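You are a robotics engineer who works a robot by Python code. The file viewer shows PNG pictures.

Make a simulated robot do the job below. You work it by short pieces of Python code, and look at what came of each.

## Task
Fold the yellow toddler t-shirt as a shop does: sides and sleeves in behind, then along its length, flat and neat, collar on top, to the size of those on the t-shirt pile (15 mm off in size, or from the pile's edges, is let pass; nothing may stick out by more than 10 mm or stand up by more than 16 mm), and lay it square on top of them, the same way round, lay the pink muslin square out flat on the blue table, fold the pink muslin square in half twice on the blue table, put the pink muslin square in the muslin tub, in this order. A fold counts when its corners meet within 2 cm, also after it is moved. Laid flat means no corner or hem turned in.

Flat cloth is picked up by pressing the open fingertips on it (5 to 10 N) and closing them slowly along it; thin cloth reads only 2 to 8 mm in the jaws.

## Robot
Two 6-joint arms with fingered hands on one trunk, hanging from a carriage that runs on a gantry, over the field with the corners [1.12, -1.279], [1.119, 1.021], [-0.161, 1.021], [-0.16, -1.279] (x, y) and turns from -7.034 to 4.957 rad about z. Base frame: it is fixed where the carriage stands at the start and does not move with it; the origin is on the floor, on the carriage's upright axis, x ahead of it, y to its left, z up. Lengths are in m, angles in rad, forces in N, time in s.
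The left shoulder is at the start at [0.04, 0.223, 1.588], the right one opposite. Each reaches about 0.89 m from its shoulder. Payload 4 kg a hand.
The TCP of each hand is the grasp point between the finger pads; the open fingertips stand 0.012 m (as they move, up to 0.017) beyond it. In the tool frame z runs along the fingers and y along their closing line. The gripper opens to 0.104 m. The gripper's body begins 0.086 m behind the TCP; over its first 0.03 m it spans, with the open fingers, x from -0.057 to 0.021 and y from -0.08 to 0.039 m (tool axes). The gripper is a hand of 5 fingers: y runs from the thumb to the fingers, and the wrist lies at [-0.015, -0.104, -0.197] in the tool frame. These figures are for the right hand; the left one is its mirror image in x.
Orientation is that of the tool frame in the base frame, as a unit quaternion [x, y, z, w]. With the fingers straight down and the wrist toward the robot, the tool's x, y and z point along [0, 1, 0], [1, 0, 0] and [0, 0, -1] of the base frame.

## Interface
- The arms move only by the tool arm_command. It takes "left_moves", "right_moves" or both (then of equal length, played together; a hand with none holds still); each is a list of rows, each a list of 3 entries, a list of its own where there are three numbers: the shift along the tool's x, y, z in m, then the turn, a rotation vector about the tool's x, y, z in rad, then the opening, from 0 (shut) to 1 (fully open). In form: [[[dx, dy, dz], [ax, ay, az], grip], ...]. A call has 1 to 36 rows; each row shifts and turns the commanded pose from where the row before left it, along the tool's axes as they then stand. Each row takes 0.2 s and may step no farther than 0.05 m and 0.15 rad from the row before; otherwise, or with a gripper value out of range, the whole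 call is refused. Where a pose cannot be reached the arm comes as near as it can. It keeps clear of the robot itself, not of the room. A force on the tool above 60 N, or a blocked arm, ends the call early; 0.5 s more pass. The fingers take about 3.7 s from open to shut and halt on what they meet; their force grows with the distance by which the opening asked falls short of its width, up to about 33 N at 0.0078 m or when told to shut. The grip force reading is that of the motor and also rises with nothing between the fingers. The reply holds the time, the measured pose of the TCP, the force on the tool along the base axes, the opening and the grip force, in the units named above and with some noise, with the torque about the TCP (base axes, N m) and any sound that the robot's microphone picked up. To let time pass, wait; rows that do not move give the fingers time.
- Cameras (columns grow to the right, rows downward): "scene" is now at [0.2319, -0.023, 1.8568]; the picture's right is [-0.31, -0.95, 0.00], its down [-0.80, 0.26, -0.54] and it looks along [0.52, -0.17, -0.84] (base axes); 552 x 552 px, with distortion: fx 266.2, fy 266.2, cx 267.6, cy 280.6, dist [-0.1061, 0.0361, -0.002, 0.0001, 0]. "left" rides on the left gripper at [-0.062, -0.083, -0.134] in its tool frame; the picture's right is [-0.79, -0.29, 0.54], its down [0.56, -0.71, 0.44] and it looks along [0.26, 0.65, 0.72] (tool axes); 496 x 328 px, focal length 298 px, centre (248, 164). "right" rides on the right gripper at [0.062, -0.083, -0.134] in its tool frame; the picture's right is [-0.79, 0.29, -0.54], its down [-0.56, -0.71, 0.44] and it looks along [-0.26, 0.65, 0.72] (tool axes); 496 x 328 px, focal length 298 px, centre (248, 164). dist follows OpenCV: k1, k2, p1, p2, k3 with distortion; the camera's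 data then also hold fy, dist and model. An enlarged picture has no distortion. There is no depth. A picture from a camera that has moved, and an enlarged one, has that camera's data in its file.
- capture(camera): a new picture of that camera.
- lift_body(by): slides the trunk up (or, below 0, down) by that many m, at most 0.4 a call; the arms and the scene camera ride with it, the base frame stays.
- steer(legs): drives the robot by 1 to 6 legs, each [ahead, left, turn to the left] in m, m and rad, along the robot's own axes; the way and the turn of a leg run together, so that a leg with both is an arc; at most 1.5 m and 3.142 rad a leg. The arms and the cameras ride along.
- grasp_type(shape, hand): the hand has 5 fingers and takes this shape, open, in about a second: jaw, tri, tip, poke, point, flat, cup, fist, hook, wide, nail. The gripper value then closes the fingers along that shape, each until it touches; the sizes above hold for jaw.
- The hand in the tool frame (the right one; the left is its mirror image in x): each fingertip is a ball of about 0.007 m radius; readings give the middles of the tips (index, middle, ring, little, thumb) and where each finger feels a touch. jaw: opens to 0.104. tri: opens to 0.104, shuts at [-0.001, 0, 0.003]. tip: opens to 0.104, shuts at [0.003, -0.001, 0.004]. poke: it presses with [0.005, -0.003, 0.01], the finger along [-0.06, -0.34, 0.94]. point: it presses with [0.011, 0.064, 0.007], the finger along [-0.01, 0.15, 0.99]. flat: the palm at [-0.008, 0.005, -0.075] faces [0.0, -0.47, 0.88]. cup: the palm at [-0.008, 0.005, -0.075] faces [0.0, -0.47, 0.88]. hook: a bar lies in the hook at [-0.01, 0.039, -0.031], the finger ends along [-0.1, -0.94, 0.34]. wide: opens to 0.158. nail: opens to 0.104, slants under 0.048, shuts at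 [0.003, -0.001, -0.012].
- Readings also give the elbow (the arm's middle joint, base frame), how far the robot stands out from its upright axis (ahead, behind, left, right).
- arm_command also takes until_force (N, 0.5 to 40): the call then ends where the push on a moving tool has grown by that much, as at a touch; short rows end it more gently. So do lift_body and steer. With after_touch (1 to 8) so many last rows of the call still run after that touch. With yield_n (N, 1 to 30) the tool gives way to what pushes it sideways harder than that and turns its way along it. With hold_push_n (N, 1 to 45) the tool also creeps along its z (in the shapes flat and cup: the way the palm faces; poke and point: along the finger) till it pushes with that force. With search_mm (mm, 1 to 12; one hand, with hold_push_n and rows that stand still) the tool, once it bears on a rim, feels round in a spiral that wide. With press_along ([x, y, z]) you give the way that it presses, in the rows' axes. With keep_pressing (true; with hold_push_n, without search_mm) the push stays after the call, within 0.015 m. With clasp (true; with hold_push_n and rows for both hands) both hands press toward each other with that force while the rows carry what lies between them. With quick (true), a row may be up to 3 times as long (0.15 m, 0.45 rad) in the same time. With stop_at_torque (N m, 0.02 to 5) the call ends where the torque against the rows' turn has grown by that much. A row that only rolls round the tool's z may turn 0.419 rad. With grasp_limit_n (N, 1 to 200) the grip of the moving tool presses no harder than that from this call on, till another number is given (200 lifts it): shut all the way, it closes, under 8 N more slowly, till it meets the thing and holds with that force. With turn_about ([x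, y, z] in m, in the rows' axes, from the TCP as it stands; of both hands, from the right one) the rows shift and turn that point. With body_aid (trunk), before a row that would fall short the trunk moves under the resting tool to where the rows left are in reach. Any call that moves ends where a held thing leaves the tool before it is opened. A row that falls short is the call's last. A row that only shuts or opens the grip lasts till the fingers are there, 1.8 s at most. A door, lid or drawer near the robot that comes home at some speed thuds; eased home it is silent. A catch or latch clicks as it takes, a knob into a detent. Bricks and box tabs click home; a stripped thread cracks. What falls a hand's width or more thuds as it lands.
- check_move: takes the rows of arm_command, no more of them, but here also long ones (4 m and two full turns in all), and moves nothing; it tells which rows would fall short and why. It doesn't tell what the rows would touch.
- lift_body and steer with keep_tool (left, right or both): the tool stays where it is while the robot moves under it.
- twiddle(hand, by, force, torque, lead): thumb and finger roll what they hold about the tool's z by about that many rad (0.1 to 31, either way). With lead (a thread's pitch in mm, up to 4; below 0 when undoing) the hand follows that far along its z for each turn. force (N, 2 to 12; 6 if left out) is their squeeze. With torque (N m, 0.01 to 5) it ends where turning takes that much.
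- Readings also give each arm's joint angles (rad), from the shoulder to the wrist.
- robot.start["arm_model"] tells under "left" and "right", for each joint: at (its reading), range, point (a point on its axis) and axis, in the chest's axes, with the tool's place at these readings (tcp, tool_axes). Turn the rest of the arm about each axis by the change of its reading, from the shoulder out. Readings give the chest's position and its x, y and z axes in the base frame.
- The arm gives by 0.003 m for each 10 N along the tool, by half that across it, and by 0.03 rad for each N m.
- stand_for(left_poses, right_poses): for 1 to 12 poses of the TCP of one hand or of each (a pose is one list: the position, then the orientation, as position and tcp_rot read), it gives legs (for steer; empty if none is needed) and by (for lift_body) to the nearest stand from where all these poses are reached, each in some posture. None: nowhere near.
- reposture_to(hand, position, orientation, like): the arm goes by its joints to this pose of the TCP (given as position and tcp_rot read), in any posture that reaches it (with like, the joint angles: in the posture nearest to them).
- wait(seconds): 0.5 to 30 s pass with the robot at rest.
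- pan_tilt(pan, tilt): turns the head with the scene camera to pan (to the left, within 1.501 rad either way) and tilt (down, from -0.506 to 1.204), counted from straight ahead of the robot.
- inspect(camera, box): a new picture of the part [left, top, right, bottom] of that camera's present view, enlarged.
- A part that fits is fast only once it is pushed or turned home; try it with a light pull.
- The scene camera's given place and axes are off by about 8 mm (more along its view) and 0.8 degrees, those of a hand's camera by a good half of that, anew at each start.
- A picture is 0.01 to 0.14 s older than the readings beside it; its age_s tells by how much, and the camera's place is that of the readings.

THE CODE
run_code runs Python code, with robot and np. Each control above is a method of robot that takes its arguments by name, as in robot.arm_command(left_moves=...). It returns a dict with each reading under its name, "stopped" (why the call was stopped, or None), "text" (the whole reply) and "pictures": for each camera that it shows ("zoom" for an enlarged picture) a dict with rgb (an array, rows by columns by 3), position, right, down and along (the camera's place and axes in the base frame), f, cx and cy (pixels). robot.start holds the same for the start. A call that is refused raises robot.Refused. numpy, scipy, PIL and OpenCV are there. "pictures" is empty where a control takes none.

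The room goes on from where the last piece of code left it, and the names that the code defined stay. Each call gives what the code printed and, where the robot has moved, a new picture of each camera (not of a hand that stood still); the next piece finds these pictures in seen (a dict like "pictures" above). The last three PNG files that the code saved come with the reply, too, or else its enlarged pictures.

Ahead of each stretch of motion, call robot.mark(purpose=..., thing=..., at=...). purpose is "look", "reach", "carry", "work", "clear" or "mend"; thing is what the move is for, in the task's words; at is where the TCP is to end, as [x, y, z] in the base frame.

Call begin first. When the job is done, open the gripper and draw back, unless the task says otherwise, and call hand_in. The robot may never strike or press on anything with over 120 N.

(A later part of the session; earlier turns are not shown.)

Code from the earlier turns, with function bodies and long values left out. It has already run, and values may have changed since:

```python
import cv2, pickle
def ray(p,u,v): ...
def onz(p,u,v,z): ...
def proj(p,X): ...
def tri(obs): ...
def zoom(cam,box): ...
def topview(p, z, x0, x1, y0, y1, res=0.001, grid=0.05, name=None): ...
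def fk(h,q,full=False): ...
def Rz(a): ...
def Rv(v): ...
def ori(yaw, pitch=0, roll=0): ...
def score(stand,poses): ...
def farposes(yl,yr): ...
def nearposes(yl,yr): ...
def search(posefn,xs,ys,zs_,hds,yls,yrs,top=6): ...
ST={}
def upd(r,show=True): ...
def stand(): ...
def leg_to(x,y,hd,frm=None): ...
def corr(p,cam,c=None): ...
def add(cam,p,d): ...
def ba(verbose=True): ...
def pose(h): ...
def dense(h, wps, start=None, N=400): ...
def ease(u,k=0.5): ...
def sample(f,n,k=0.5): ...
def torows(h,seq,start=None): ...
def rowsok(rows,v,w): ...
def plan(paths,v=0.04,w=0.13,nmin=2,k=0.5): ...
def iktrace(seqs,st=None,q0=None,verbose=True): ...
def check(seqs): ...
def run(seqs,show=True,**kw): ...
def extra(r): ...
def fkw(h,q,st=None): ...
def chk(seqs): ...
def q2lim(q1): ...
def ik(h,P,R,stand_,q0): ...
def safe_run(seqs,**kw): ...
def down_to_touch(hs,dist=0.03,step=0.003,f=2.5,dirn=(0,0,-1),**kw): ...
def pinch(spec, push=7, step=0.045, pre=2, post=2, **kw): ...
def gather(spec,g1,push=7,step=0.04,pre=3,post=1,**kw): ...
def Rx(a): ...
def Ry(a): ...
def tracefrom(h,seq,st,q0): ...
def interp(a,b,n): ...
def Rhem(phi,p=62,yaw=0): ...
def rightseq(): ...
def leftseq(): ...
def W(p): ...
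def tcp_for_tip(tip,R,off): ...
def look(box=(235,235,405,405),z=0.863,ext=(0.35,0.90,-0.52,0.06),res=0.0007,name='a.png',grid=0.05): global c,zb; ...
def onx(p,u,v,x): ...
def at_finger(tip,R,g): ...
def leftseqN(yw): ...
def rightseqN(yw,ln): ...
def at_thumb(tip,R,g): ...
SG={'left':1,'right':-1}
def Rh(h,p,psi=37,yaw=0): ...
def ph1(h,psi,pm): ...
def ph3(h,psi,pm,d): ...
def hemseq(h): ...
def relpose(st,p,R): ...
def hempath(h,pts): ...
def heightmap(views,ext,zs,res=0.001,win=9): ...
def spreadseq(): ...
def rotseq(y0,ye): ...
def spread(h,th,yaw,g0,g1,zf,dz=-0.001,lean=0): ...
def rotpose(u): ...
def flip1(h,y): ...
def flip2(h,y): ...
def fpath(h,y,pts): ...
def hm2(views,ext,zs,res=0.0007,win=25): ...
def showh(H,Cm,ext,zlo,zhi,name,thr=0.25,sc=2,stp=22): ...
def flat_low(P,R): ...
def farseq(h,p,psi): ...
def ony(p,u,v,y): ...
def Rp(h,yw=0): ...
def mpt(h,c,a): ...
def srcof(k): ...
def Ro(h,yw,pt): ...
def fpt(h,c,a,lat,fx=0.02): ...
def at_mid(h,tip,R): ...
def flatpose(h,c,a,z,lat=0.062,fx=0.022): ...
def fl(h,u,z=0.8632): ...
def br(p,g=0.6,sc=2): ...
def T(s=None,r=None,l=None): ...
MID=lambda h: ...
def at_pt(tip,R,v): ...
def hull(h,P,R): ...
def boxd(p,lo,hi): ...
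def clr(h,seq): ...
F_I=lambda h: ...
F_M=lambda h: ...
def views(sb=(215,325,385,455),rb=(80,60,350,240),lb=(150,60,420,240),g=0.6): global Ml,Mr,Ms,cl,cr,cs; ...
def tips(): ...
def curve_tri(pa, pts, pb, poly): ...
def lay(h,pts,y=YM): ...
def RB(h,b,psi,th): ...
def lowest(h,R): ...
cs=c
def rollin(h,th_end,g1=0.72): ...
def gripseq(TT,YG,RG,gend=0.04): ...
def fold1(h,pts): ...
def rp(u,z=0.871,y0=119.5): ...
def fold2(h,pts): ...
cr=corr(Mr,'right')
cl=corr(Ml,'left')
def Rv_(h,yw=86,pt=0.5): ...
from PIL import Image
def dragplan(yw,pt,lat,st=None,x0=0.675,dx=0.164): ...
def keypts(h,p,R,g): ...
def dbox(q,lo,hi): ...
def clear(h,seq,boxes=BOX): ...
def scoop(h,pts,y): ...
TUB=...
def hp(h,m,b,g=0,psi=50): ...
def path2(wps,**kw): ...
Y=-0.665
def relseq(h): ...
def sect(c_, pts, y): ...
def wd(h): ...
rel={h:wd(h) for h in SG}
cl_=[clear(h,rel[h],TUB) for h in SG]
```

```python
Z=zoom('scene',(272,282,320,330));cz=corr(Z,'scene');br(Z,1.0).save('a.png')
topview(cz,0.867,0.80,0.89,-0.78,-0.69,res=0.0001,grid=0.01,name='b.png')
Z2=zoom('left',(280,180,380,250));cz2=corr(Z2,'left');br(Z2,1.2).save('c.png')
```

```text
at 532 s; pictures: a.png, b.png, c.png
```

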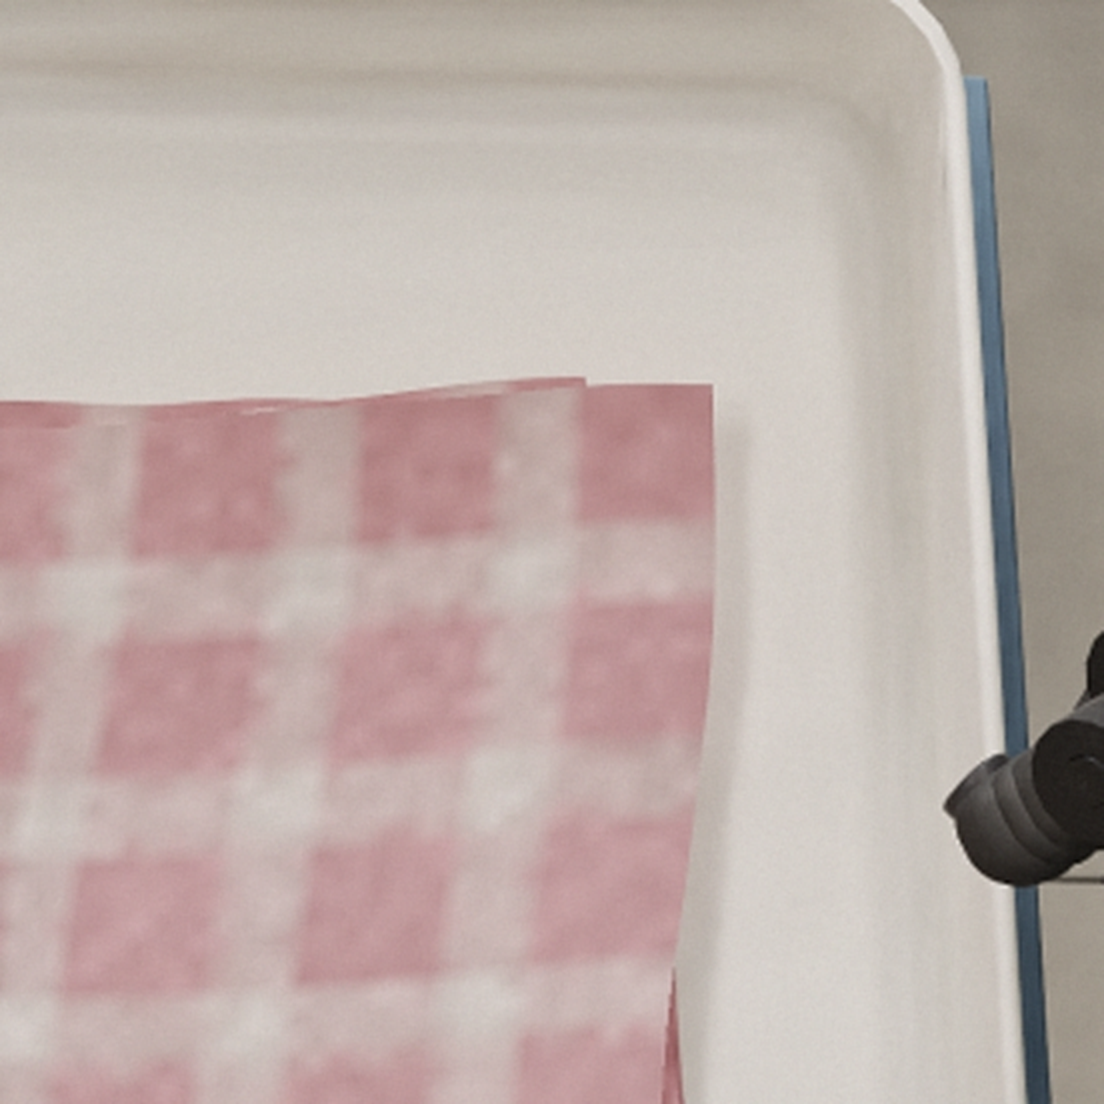

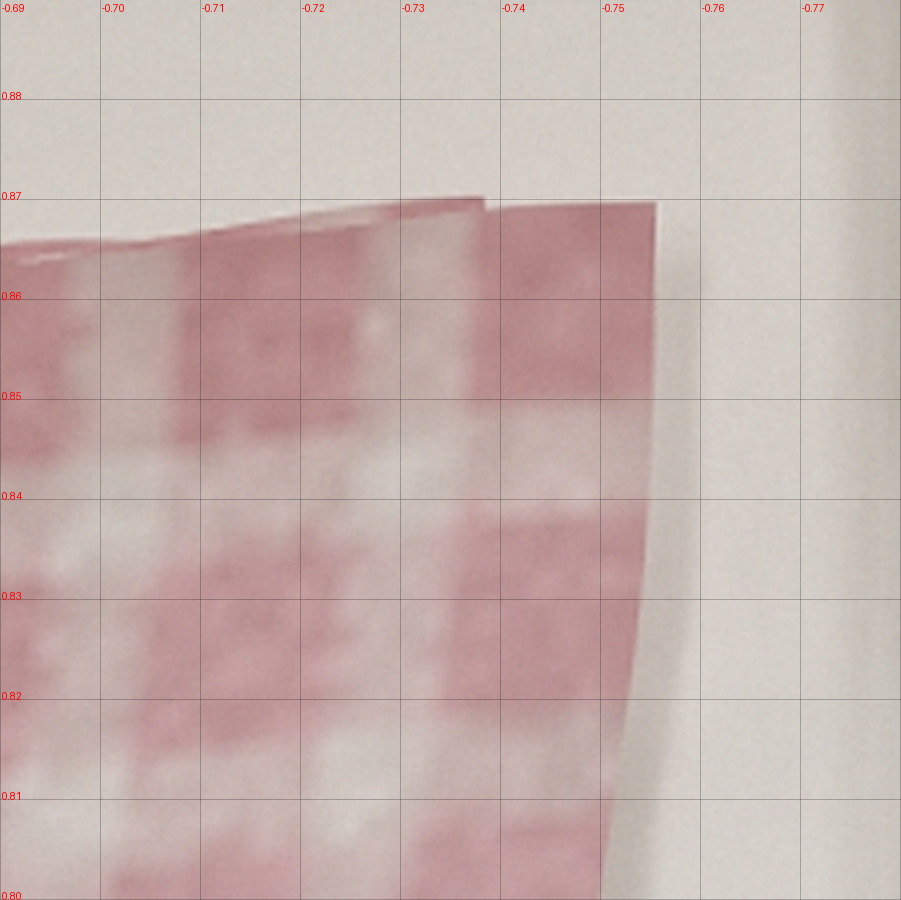

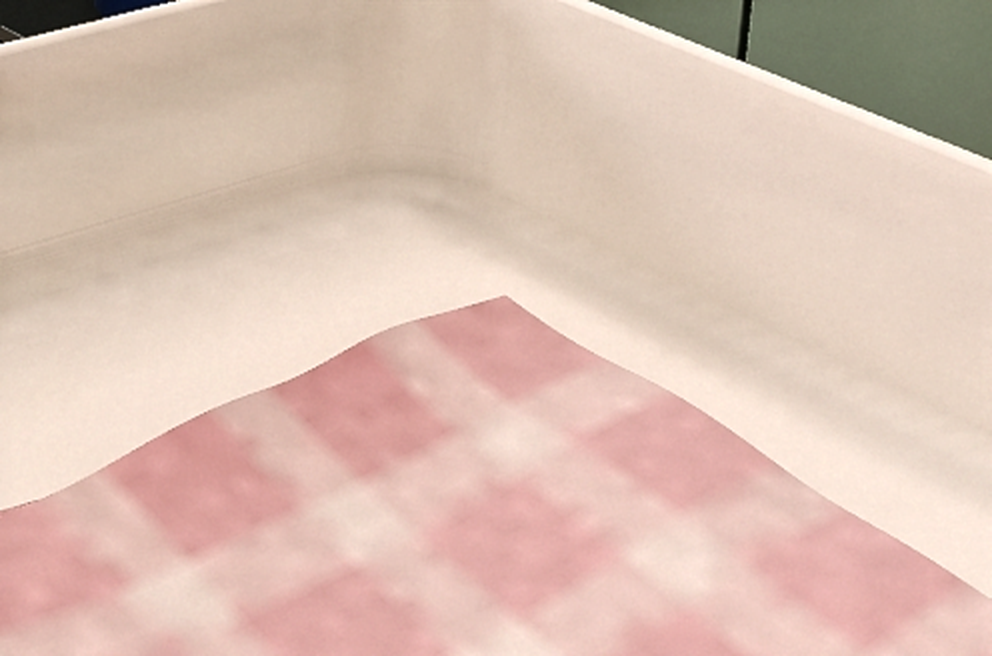

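```python
def stack(cam,box,n=6):
    ims=[zoom(cam,box) for _ in range(n)];p=dict(ims[0]);p['rgb']=np.mean([i['rgb'].astype(float) for i in ims],0).round().astype(np.uint8);return corr(p,cam)
cz=stack('scene',(232,272,324,364))
im=topview(cz,0.868,0.850,0.882,-0.765,-0.575,res=0.0001)
im=cv2.resize(im,None,fx=0.62,fy=2.0,interpolation=cv2.INTER_AREA)
a=np.clip((im.astype(float)-100)*2.2,0,255).astype(np.uint8);Image.fromarray(a).save('a.png')
im=topview(cz,0.868,0.69,0.88,-0.772,-0.735,res=0.0001)
im=cv2.resize(im,None,fx=2.0,fy=0.5,interpolation=cv2.INTER_AREA)
a=np.clip((im.astype(float)-90)*2.0,0,255).astype(np.uint8);Image.fromarray(a).save('b.png')
```

```text
at 532 s; pictures: a.png, b.png
```

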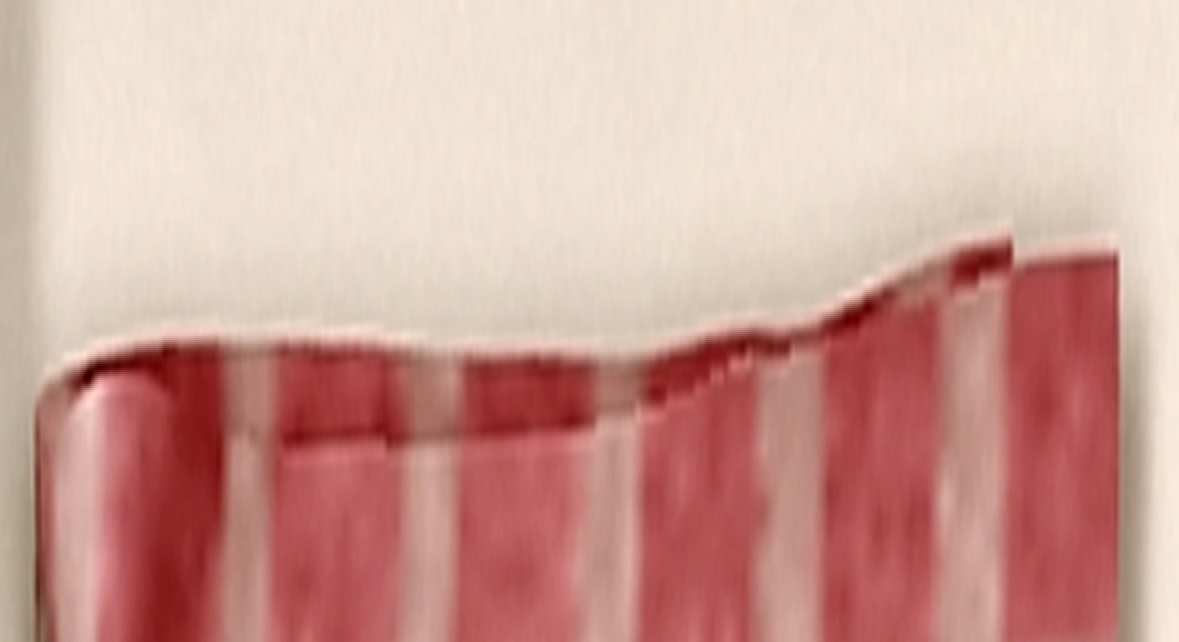

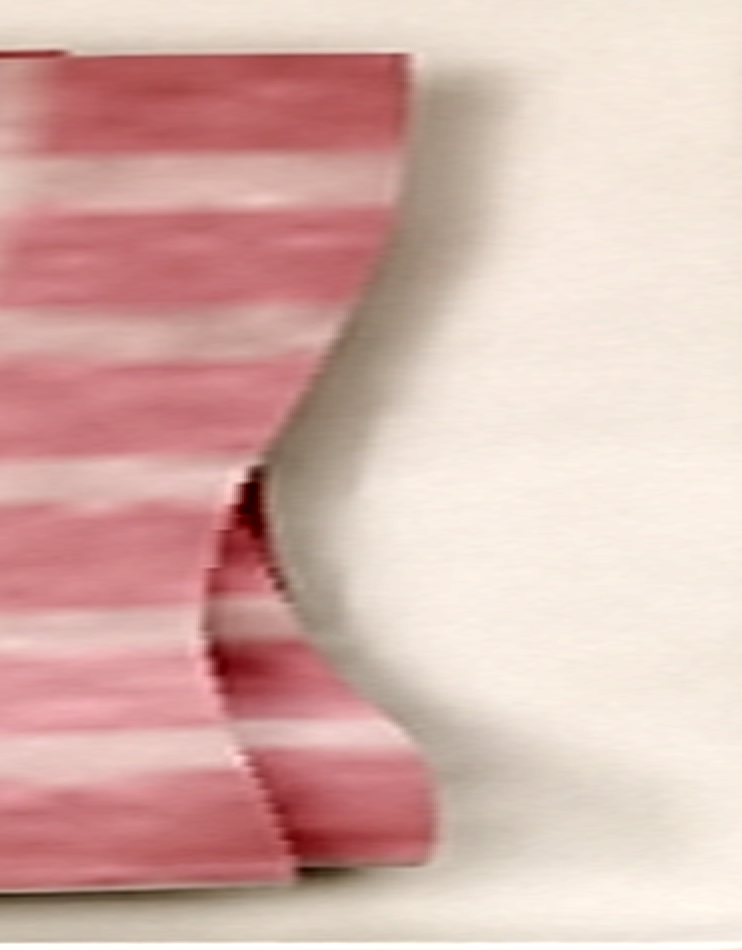

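```python
cz=corr(Z,'scene')
p1,e=tri([(cz,713/2,384/2),(cz2,506/2,296/2)]);print('top corner',p1.round(4),e)
for z in (0.864,0.866,0.868):
    a=onz(cz,713/2,384/2,p1[2]);b=onz(cz,585/2,378/2,z);print(z,a.round(4),b.round(4),'gap mm',round(1000*np.linalg.norm(a-b),1))
back={}
for h in SG:
    P,R=pose(h)
    back[h]=[(P+[-0.02,SG[h]*0.025,0.05],RB(h,50,48,76),0.7),(np.array([0.66,-0.658+SG[h]*0.19,1.09]),RB(h,45,42,72),1.0)]
sb=plan(back,v=0.02,w=0.08);iktrace(sb);print([clear(h,sb[h],TUB) for h in SG]);print(chk(sb))
```

```text
top corner [ 0.8677 -0.7546  0.8731] [np.float64(0.0005880645526737656), np.float64(0.0005880645526736164)]
0.864 [ 0.8672 -0.7549  0.8731] [ 0.8714 -0.7388  0.864 ] gap mm 19.0
0.866 [ 0.8672 -0.7549  0.8731] [ 0.8706 -0.7386  0.866 ] gap mm 18.1
0.868 [ 0.8672 -0.7549  0.8731] [ 0.8697 -0.7383  0.868 ] gap mm 17.5
left n 11 maxerr 0.0181 at 9 margin 0.00 at 7 maxdq 0.61 min|q6| 0.12 min elbow 2.12 end [-0.81  1.06  0.    2.51  0.29 -0.12  0.89]
right n 11 maxerr 0.0105 at 9 margin 0.00 at 8 maxdq 0.43 min|q6| 0.13 min elbow 2.13 end [-0.83  1.02  0.    2.51  0.2  -0.13  0.95]
[{'near': (0.0521, 'thumb', 0), 'lw': (0.0423, 'thumb', 0), 'rw': (0.2251, 'idx', 0), 'floor': (0.0862, 'thumb', 0), 'pile': (0.0555, 'thumb', 2)}, {'near': (0.0503, 'thumb', 0), 'lw': (0.2312, 'idx', 0), 'rw': (0.0421, 'thumb', 0), 'floor': (0.0863, 'thumb', 0), 'pile': (0.0731, 'thumb', 0)}]
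['left hand would fall short: row 8, 9, 10, 11 (row 8: joint 3 at its end (1 is at the shoulder); short by 0.007 m and 0.0 rad; another posture of the arm reaches the last pose; with body_aid the robot looks for a place from which the rows are in reach)', 'right hand would fall short: row 9, 10, 11 (row 9: joint 3 at its end (1 is at the shoulder); short by 0.015 m and 0.017 rad; another posture of the arm reaches the last pose; with body_aid the robot looks for a place from which the rows are in reach)']
at 532 s; pictures: scene
```

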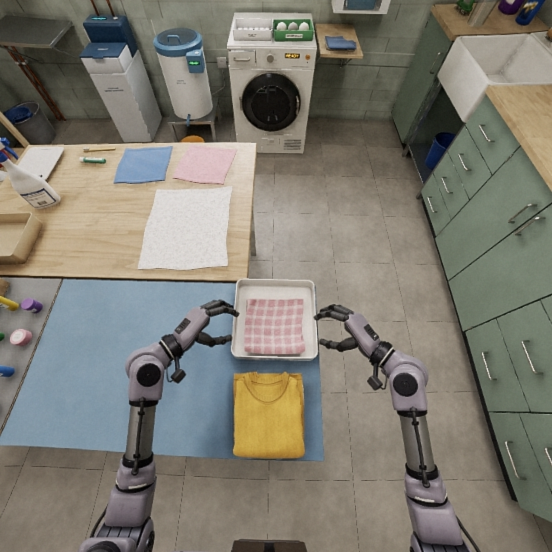

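```python
best=None
for x,lat,z,b,psi in [(0.73,0.19,1.07,48,58),(0.74,0.18,1.07,50,55),(0.75,0.19,1.08,52,60),(0.72,0.18,1.05,50,60)]:
    back={h:[(np.array([x,-0.662+SG[h]*lat,z]),RB(h,b,psi,76),1.0)] for h in SG}
    sb=plan(back,v=0.016,w=0.08,nmin=10)
    m=min(tracefrom(h,sb[h],stand(),ST[h+'_joint angles'])[1].min() for h in SG);c_=min(v[0] for h in SG for v in clear(h,sb[h],TUB).values())
    print(x,lat,z,b,psi,round(m,3),c_,len(sb['left']))
    if m>0.08 and c_>0.03 and best is None: best=sb
assert best
robot.mark(purpose='clear',thing='pink muslin square',at=[float(v) for v in best['right'][-1][0]])
r=safe_run(best)
c=stack('scene',(195,270,385,470),3);topview(c,0.868,0.66,0.94,-0.81,-0.53,res=0.0003,name='a.png')
topview(c,0.945,0.41,0.68,-0.79,-0.52,res=0.0003,name='b.png')
cz=stack('scene',(272,282,320,330),3);topview(cz,0.870,0.82,0.89,-0.78,-0.70,res=0.0001,grid=0.01,name='c.png');
```

```text
0.73 0.19 1.07 48 58 0.26 0.0393 11
0.74 0.18 1.07 50 55 0.219 0.04 10
0.75 0.19 1.08 52 60 0.303 0.04 11
0.72 0.18 1.05 50 60 0.293 0.0387 10
t 534.5 stop None robot [0.321, -0.6583, 0.011] chest z 1.3605
  left [0.7306, -0.472, 1.0702] F [-0.8, -1.6, -0.1] w 0.0991 gf 0.2 q [-0.314, 0.833, 0.0, 2.264, 1.777, -0.49, -0.283]
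  right [0.7306, -0.8525, 1.0695] F [0.0, 0.4, -0.1] w 0.0984 gf 0.0 q [-0.34, 0.953, 0.0, 2.236, 2.011, -0.408, -0.45]
at 535 s; pictures: scene, right, left, a.png, b.png, c.png
```

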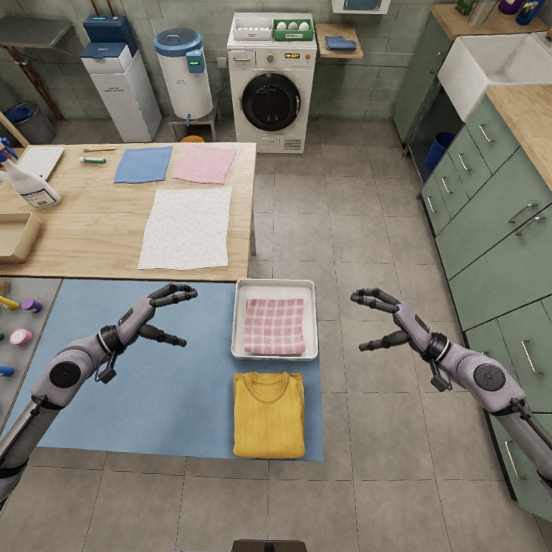

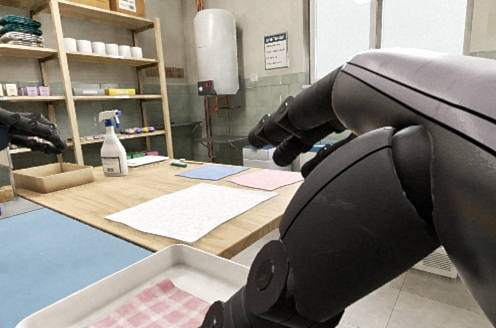

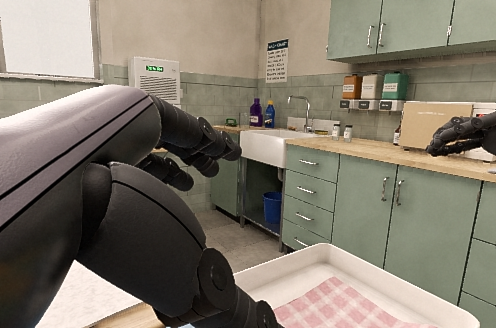

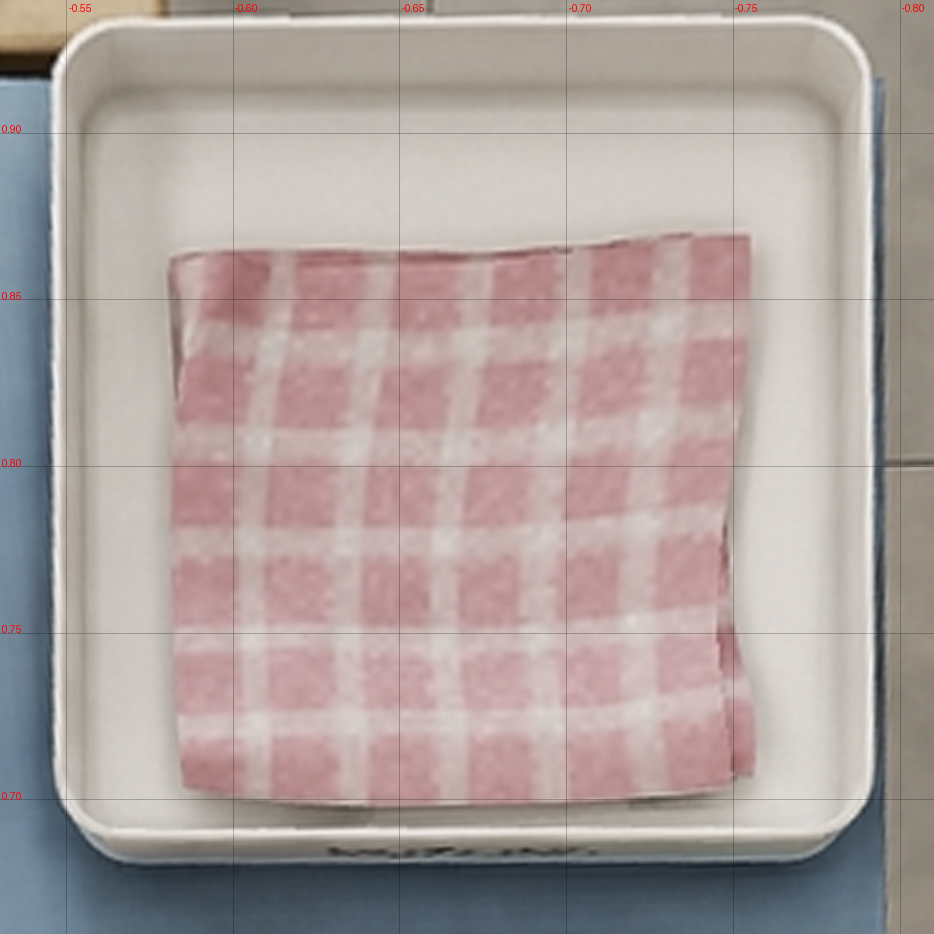

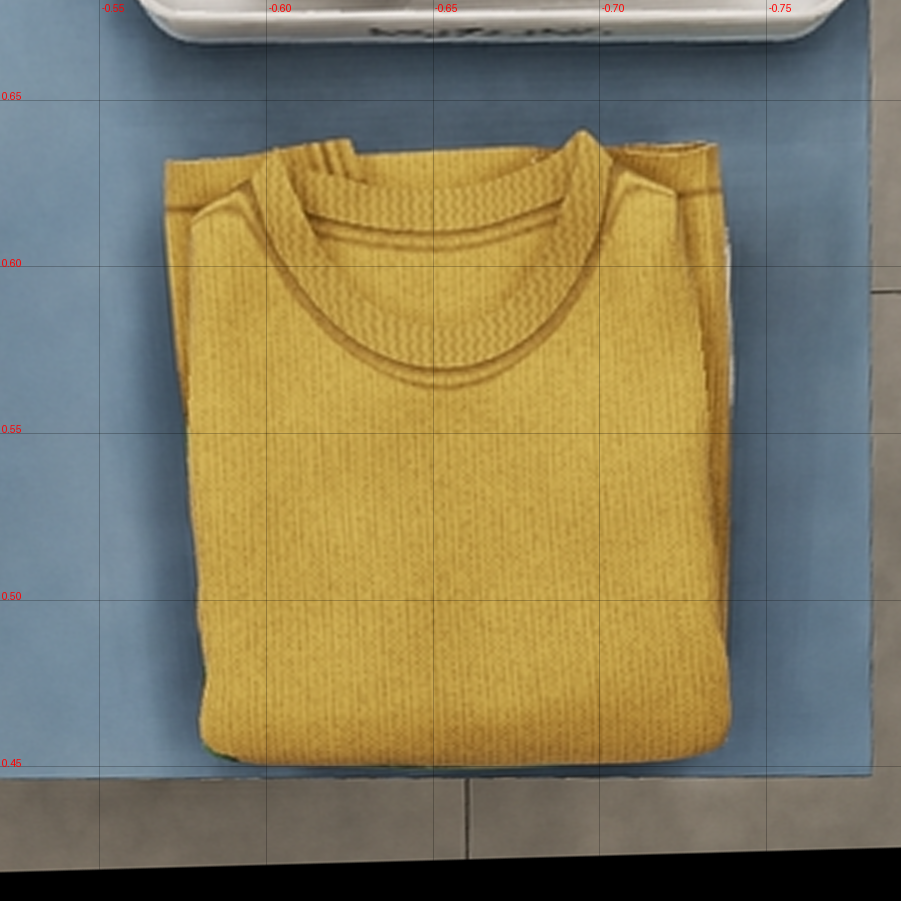

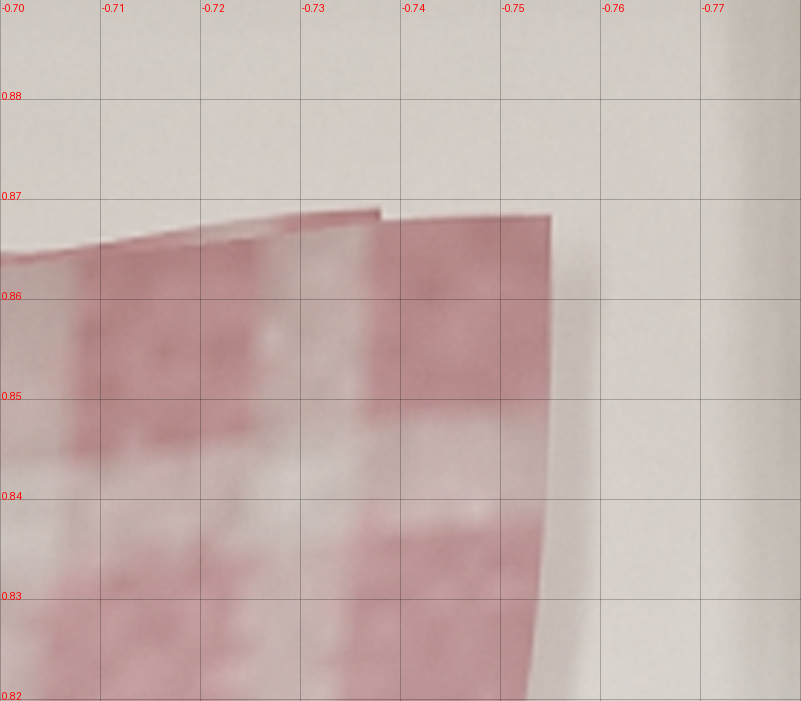

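Request:
hand_in()

```text
Handed in.
```

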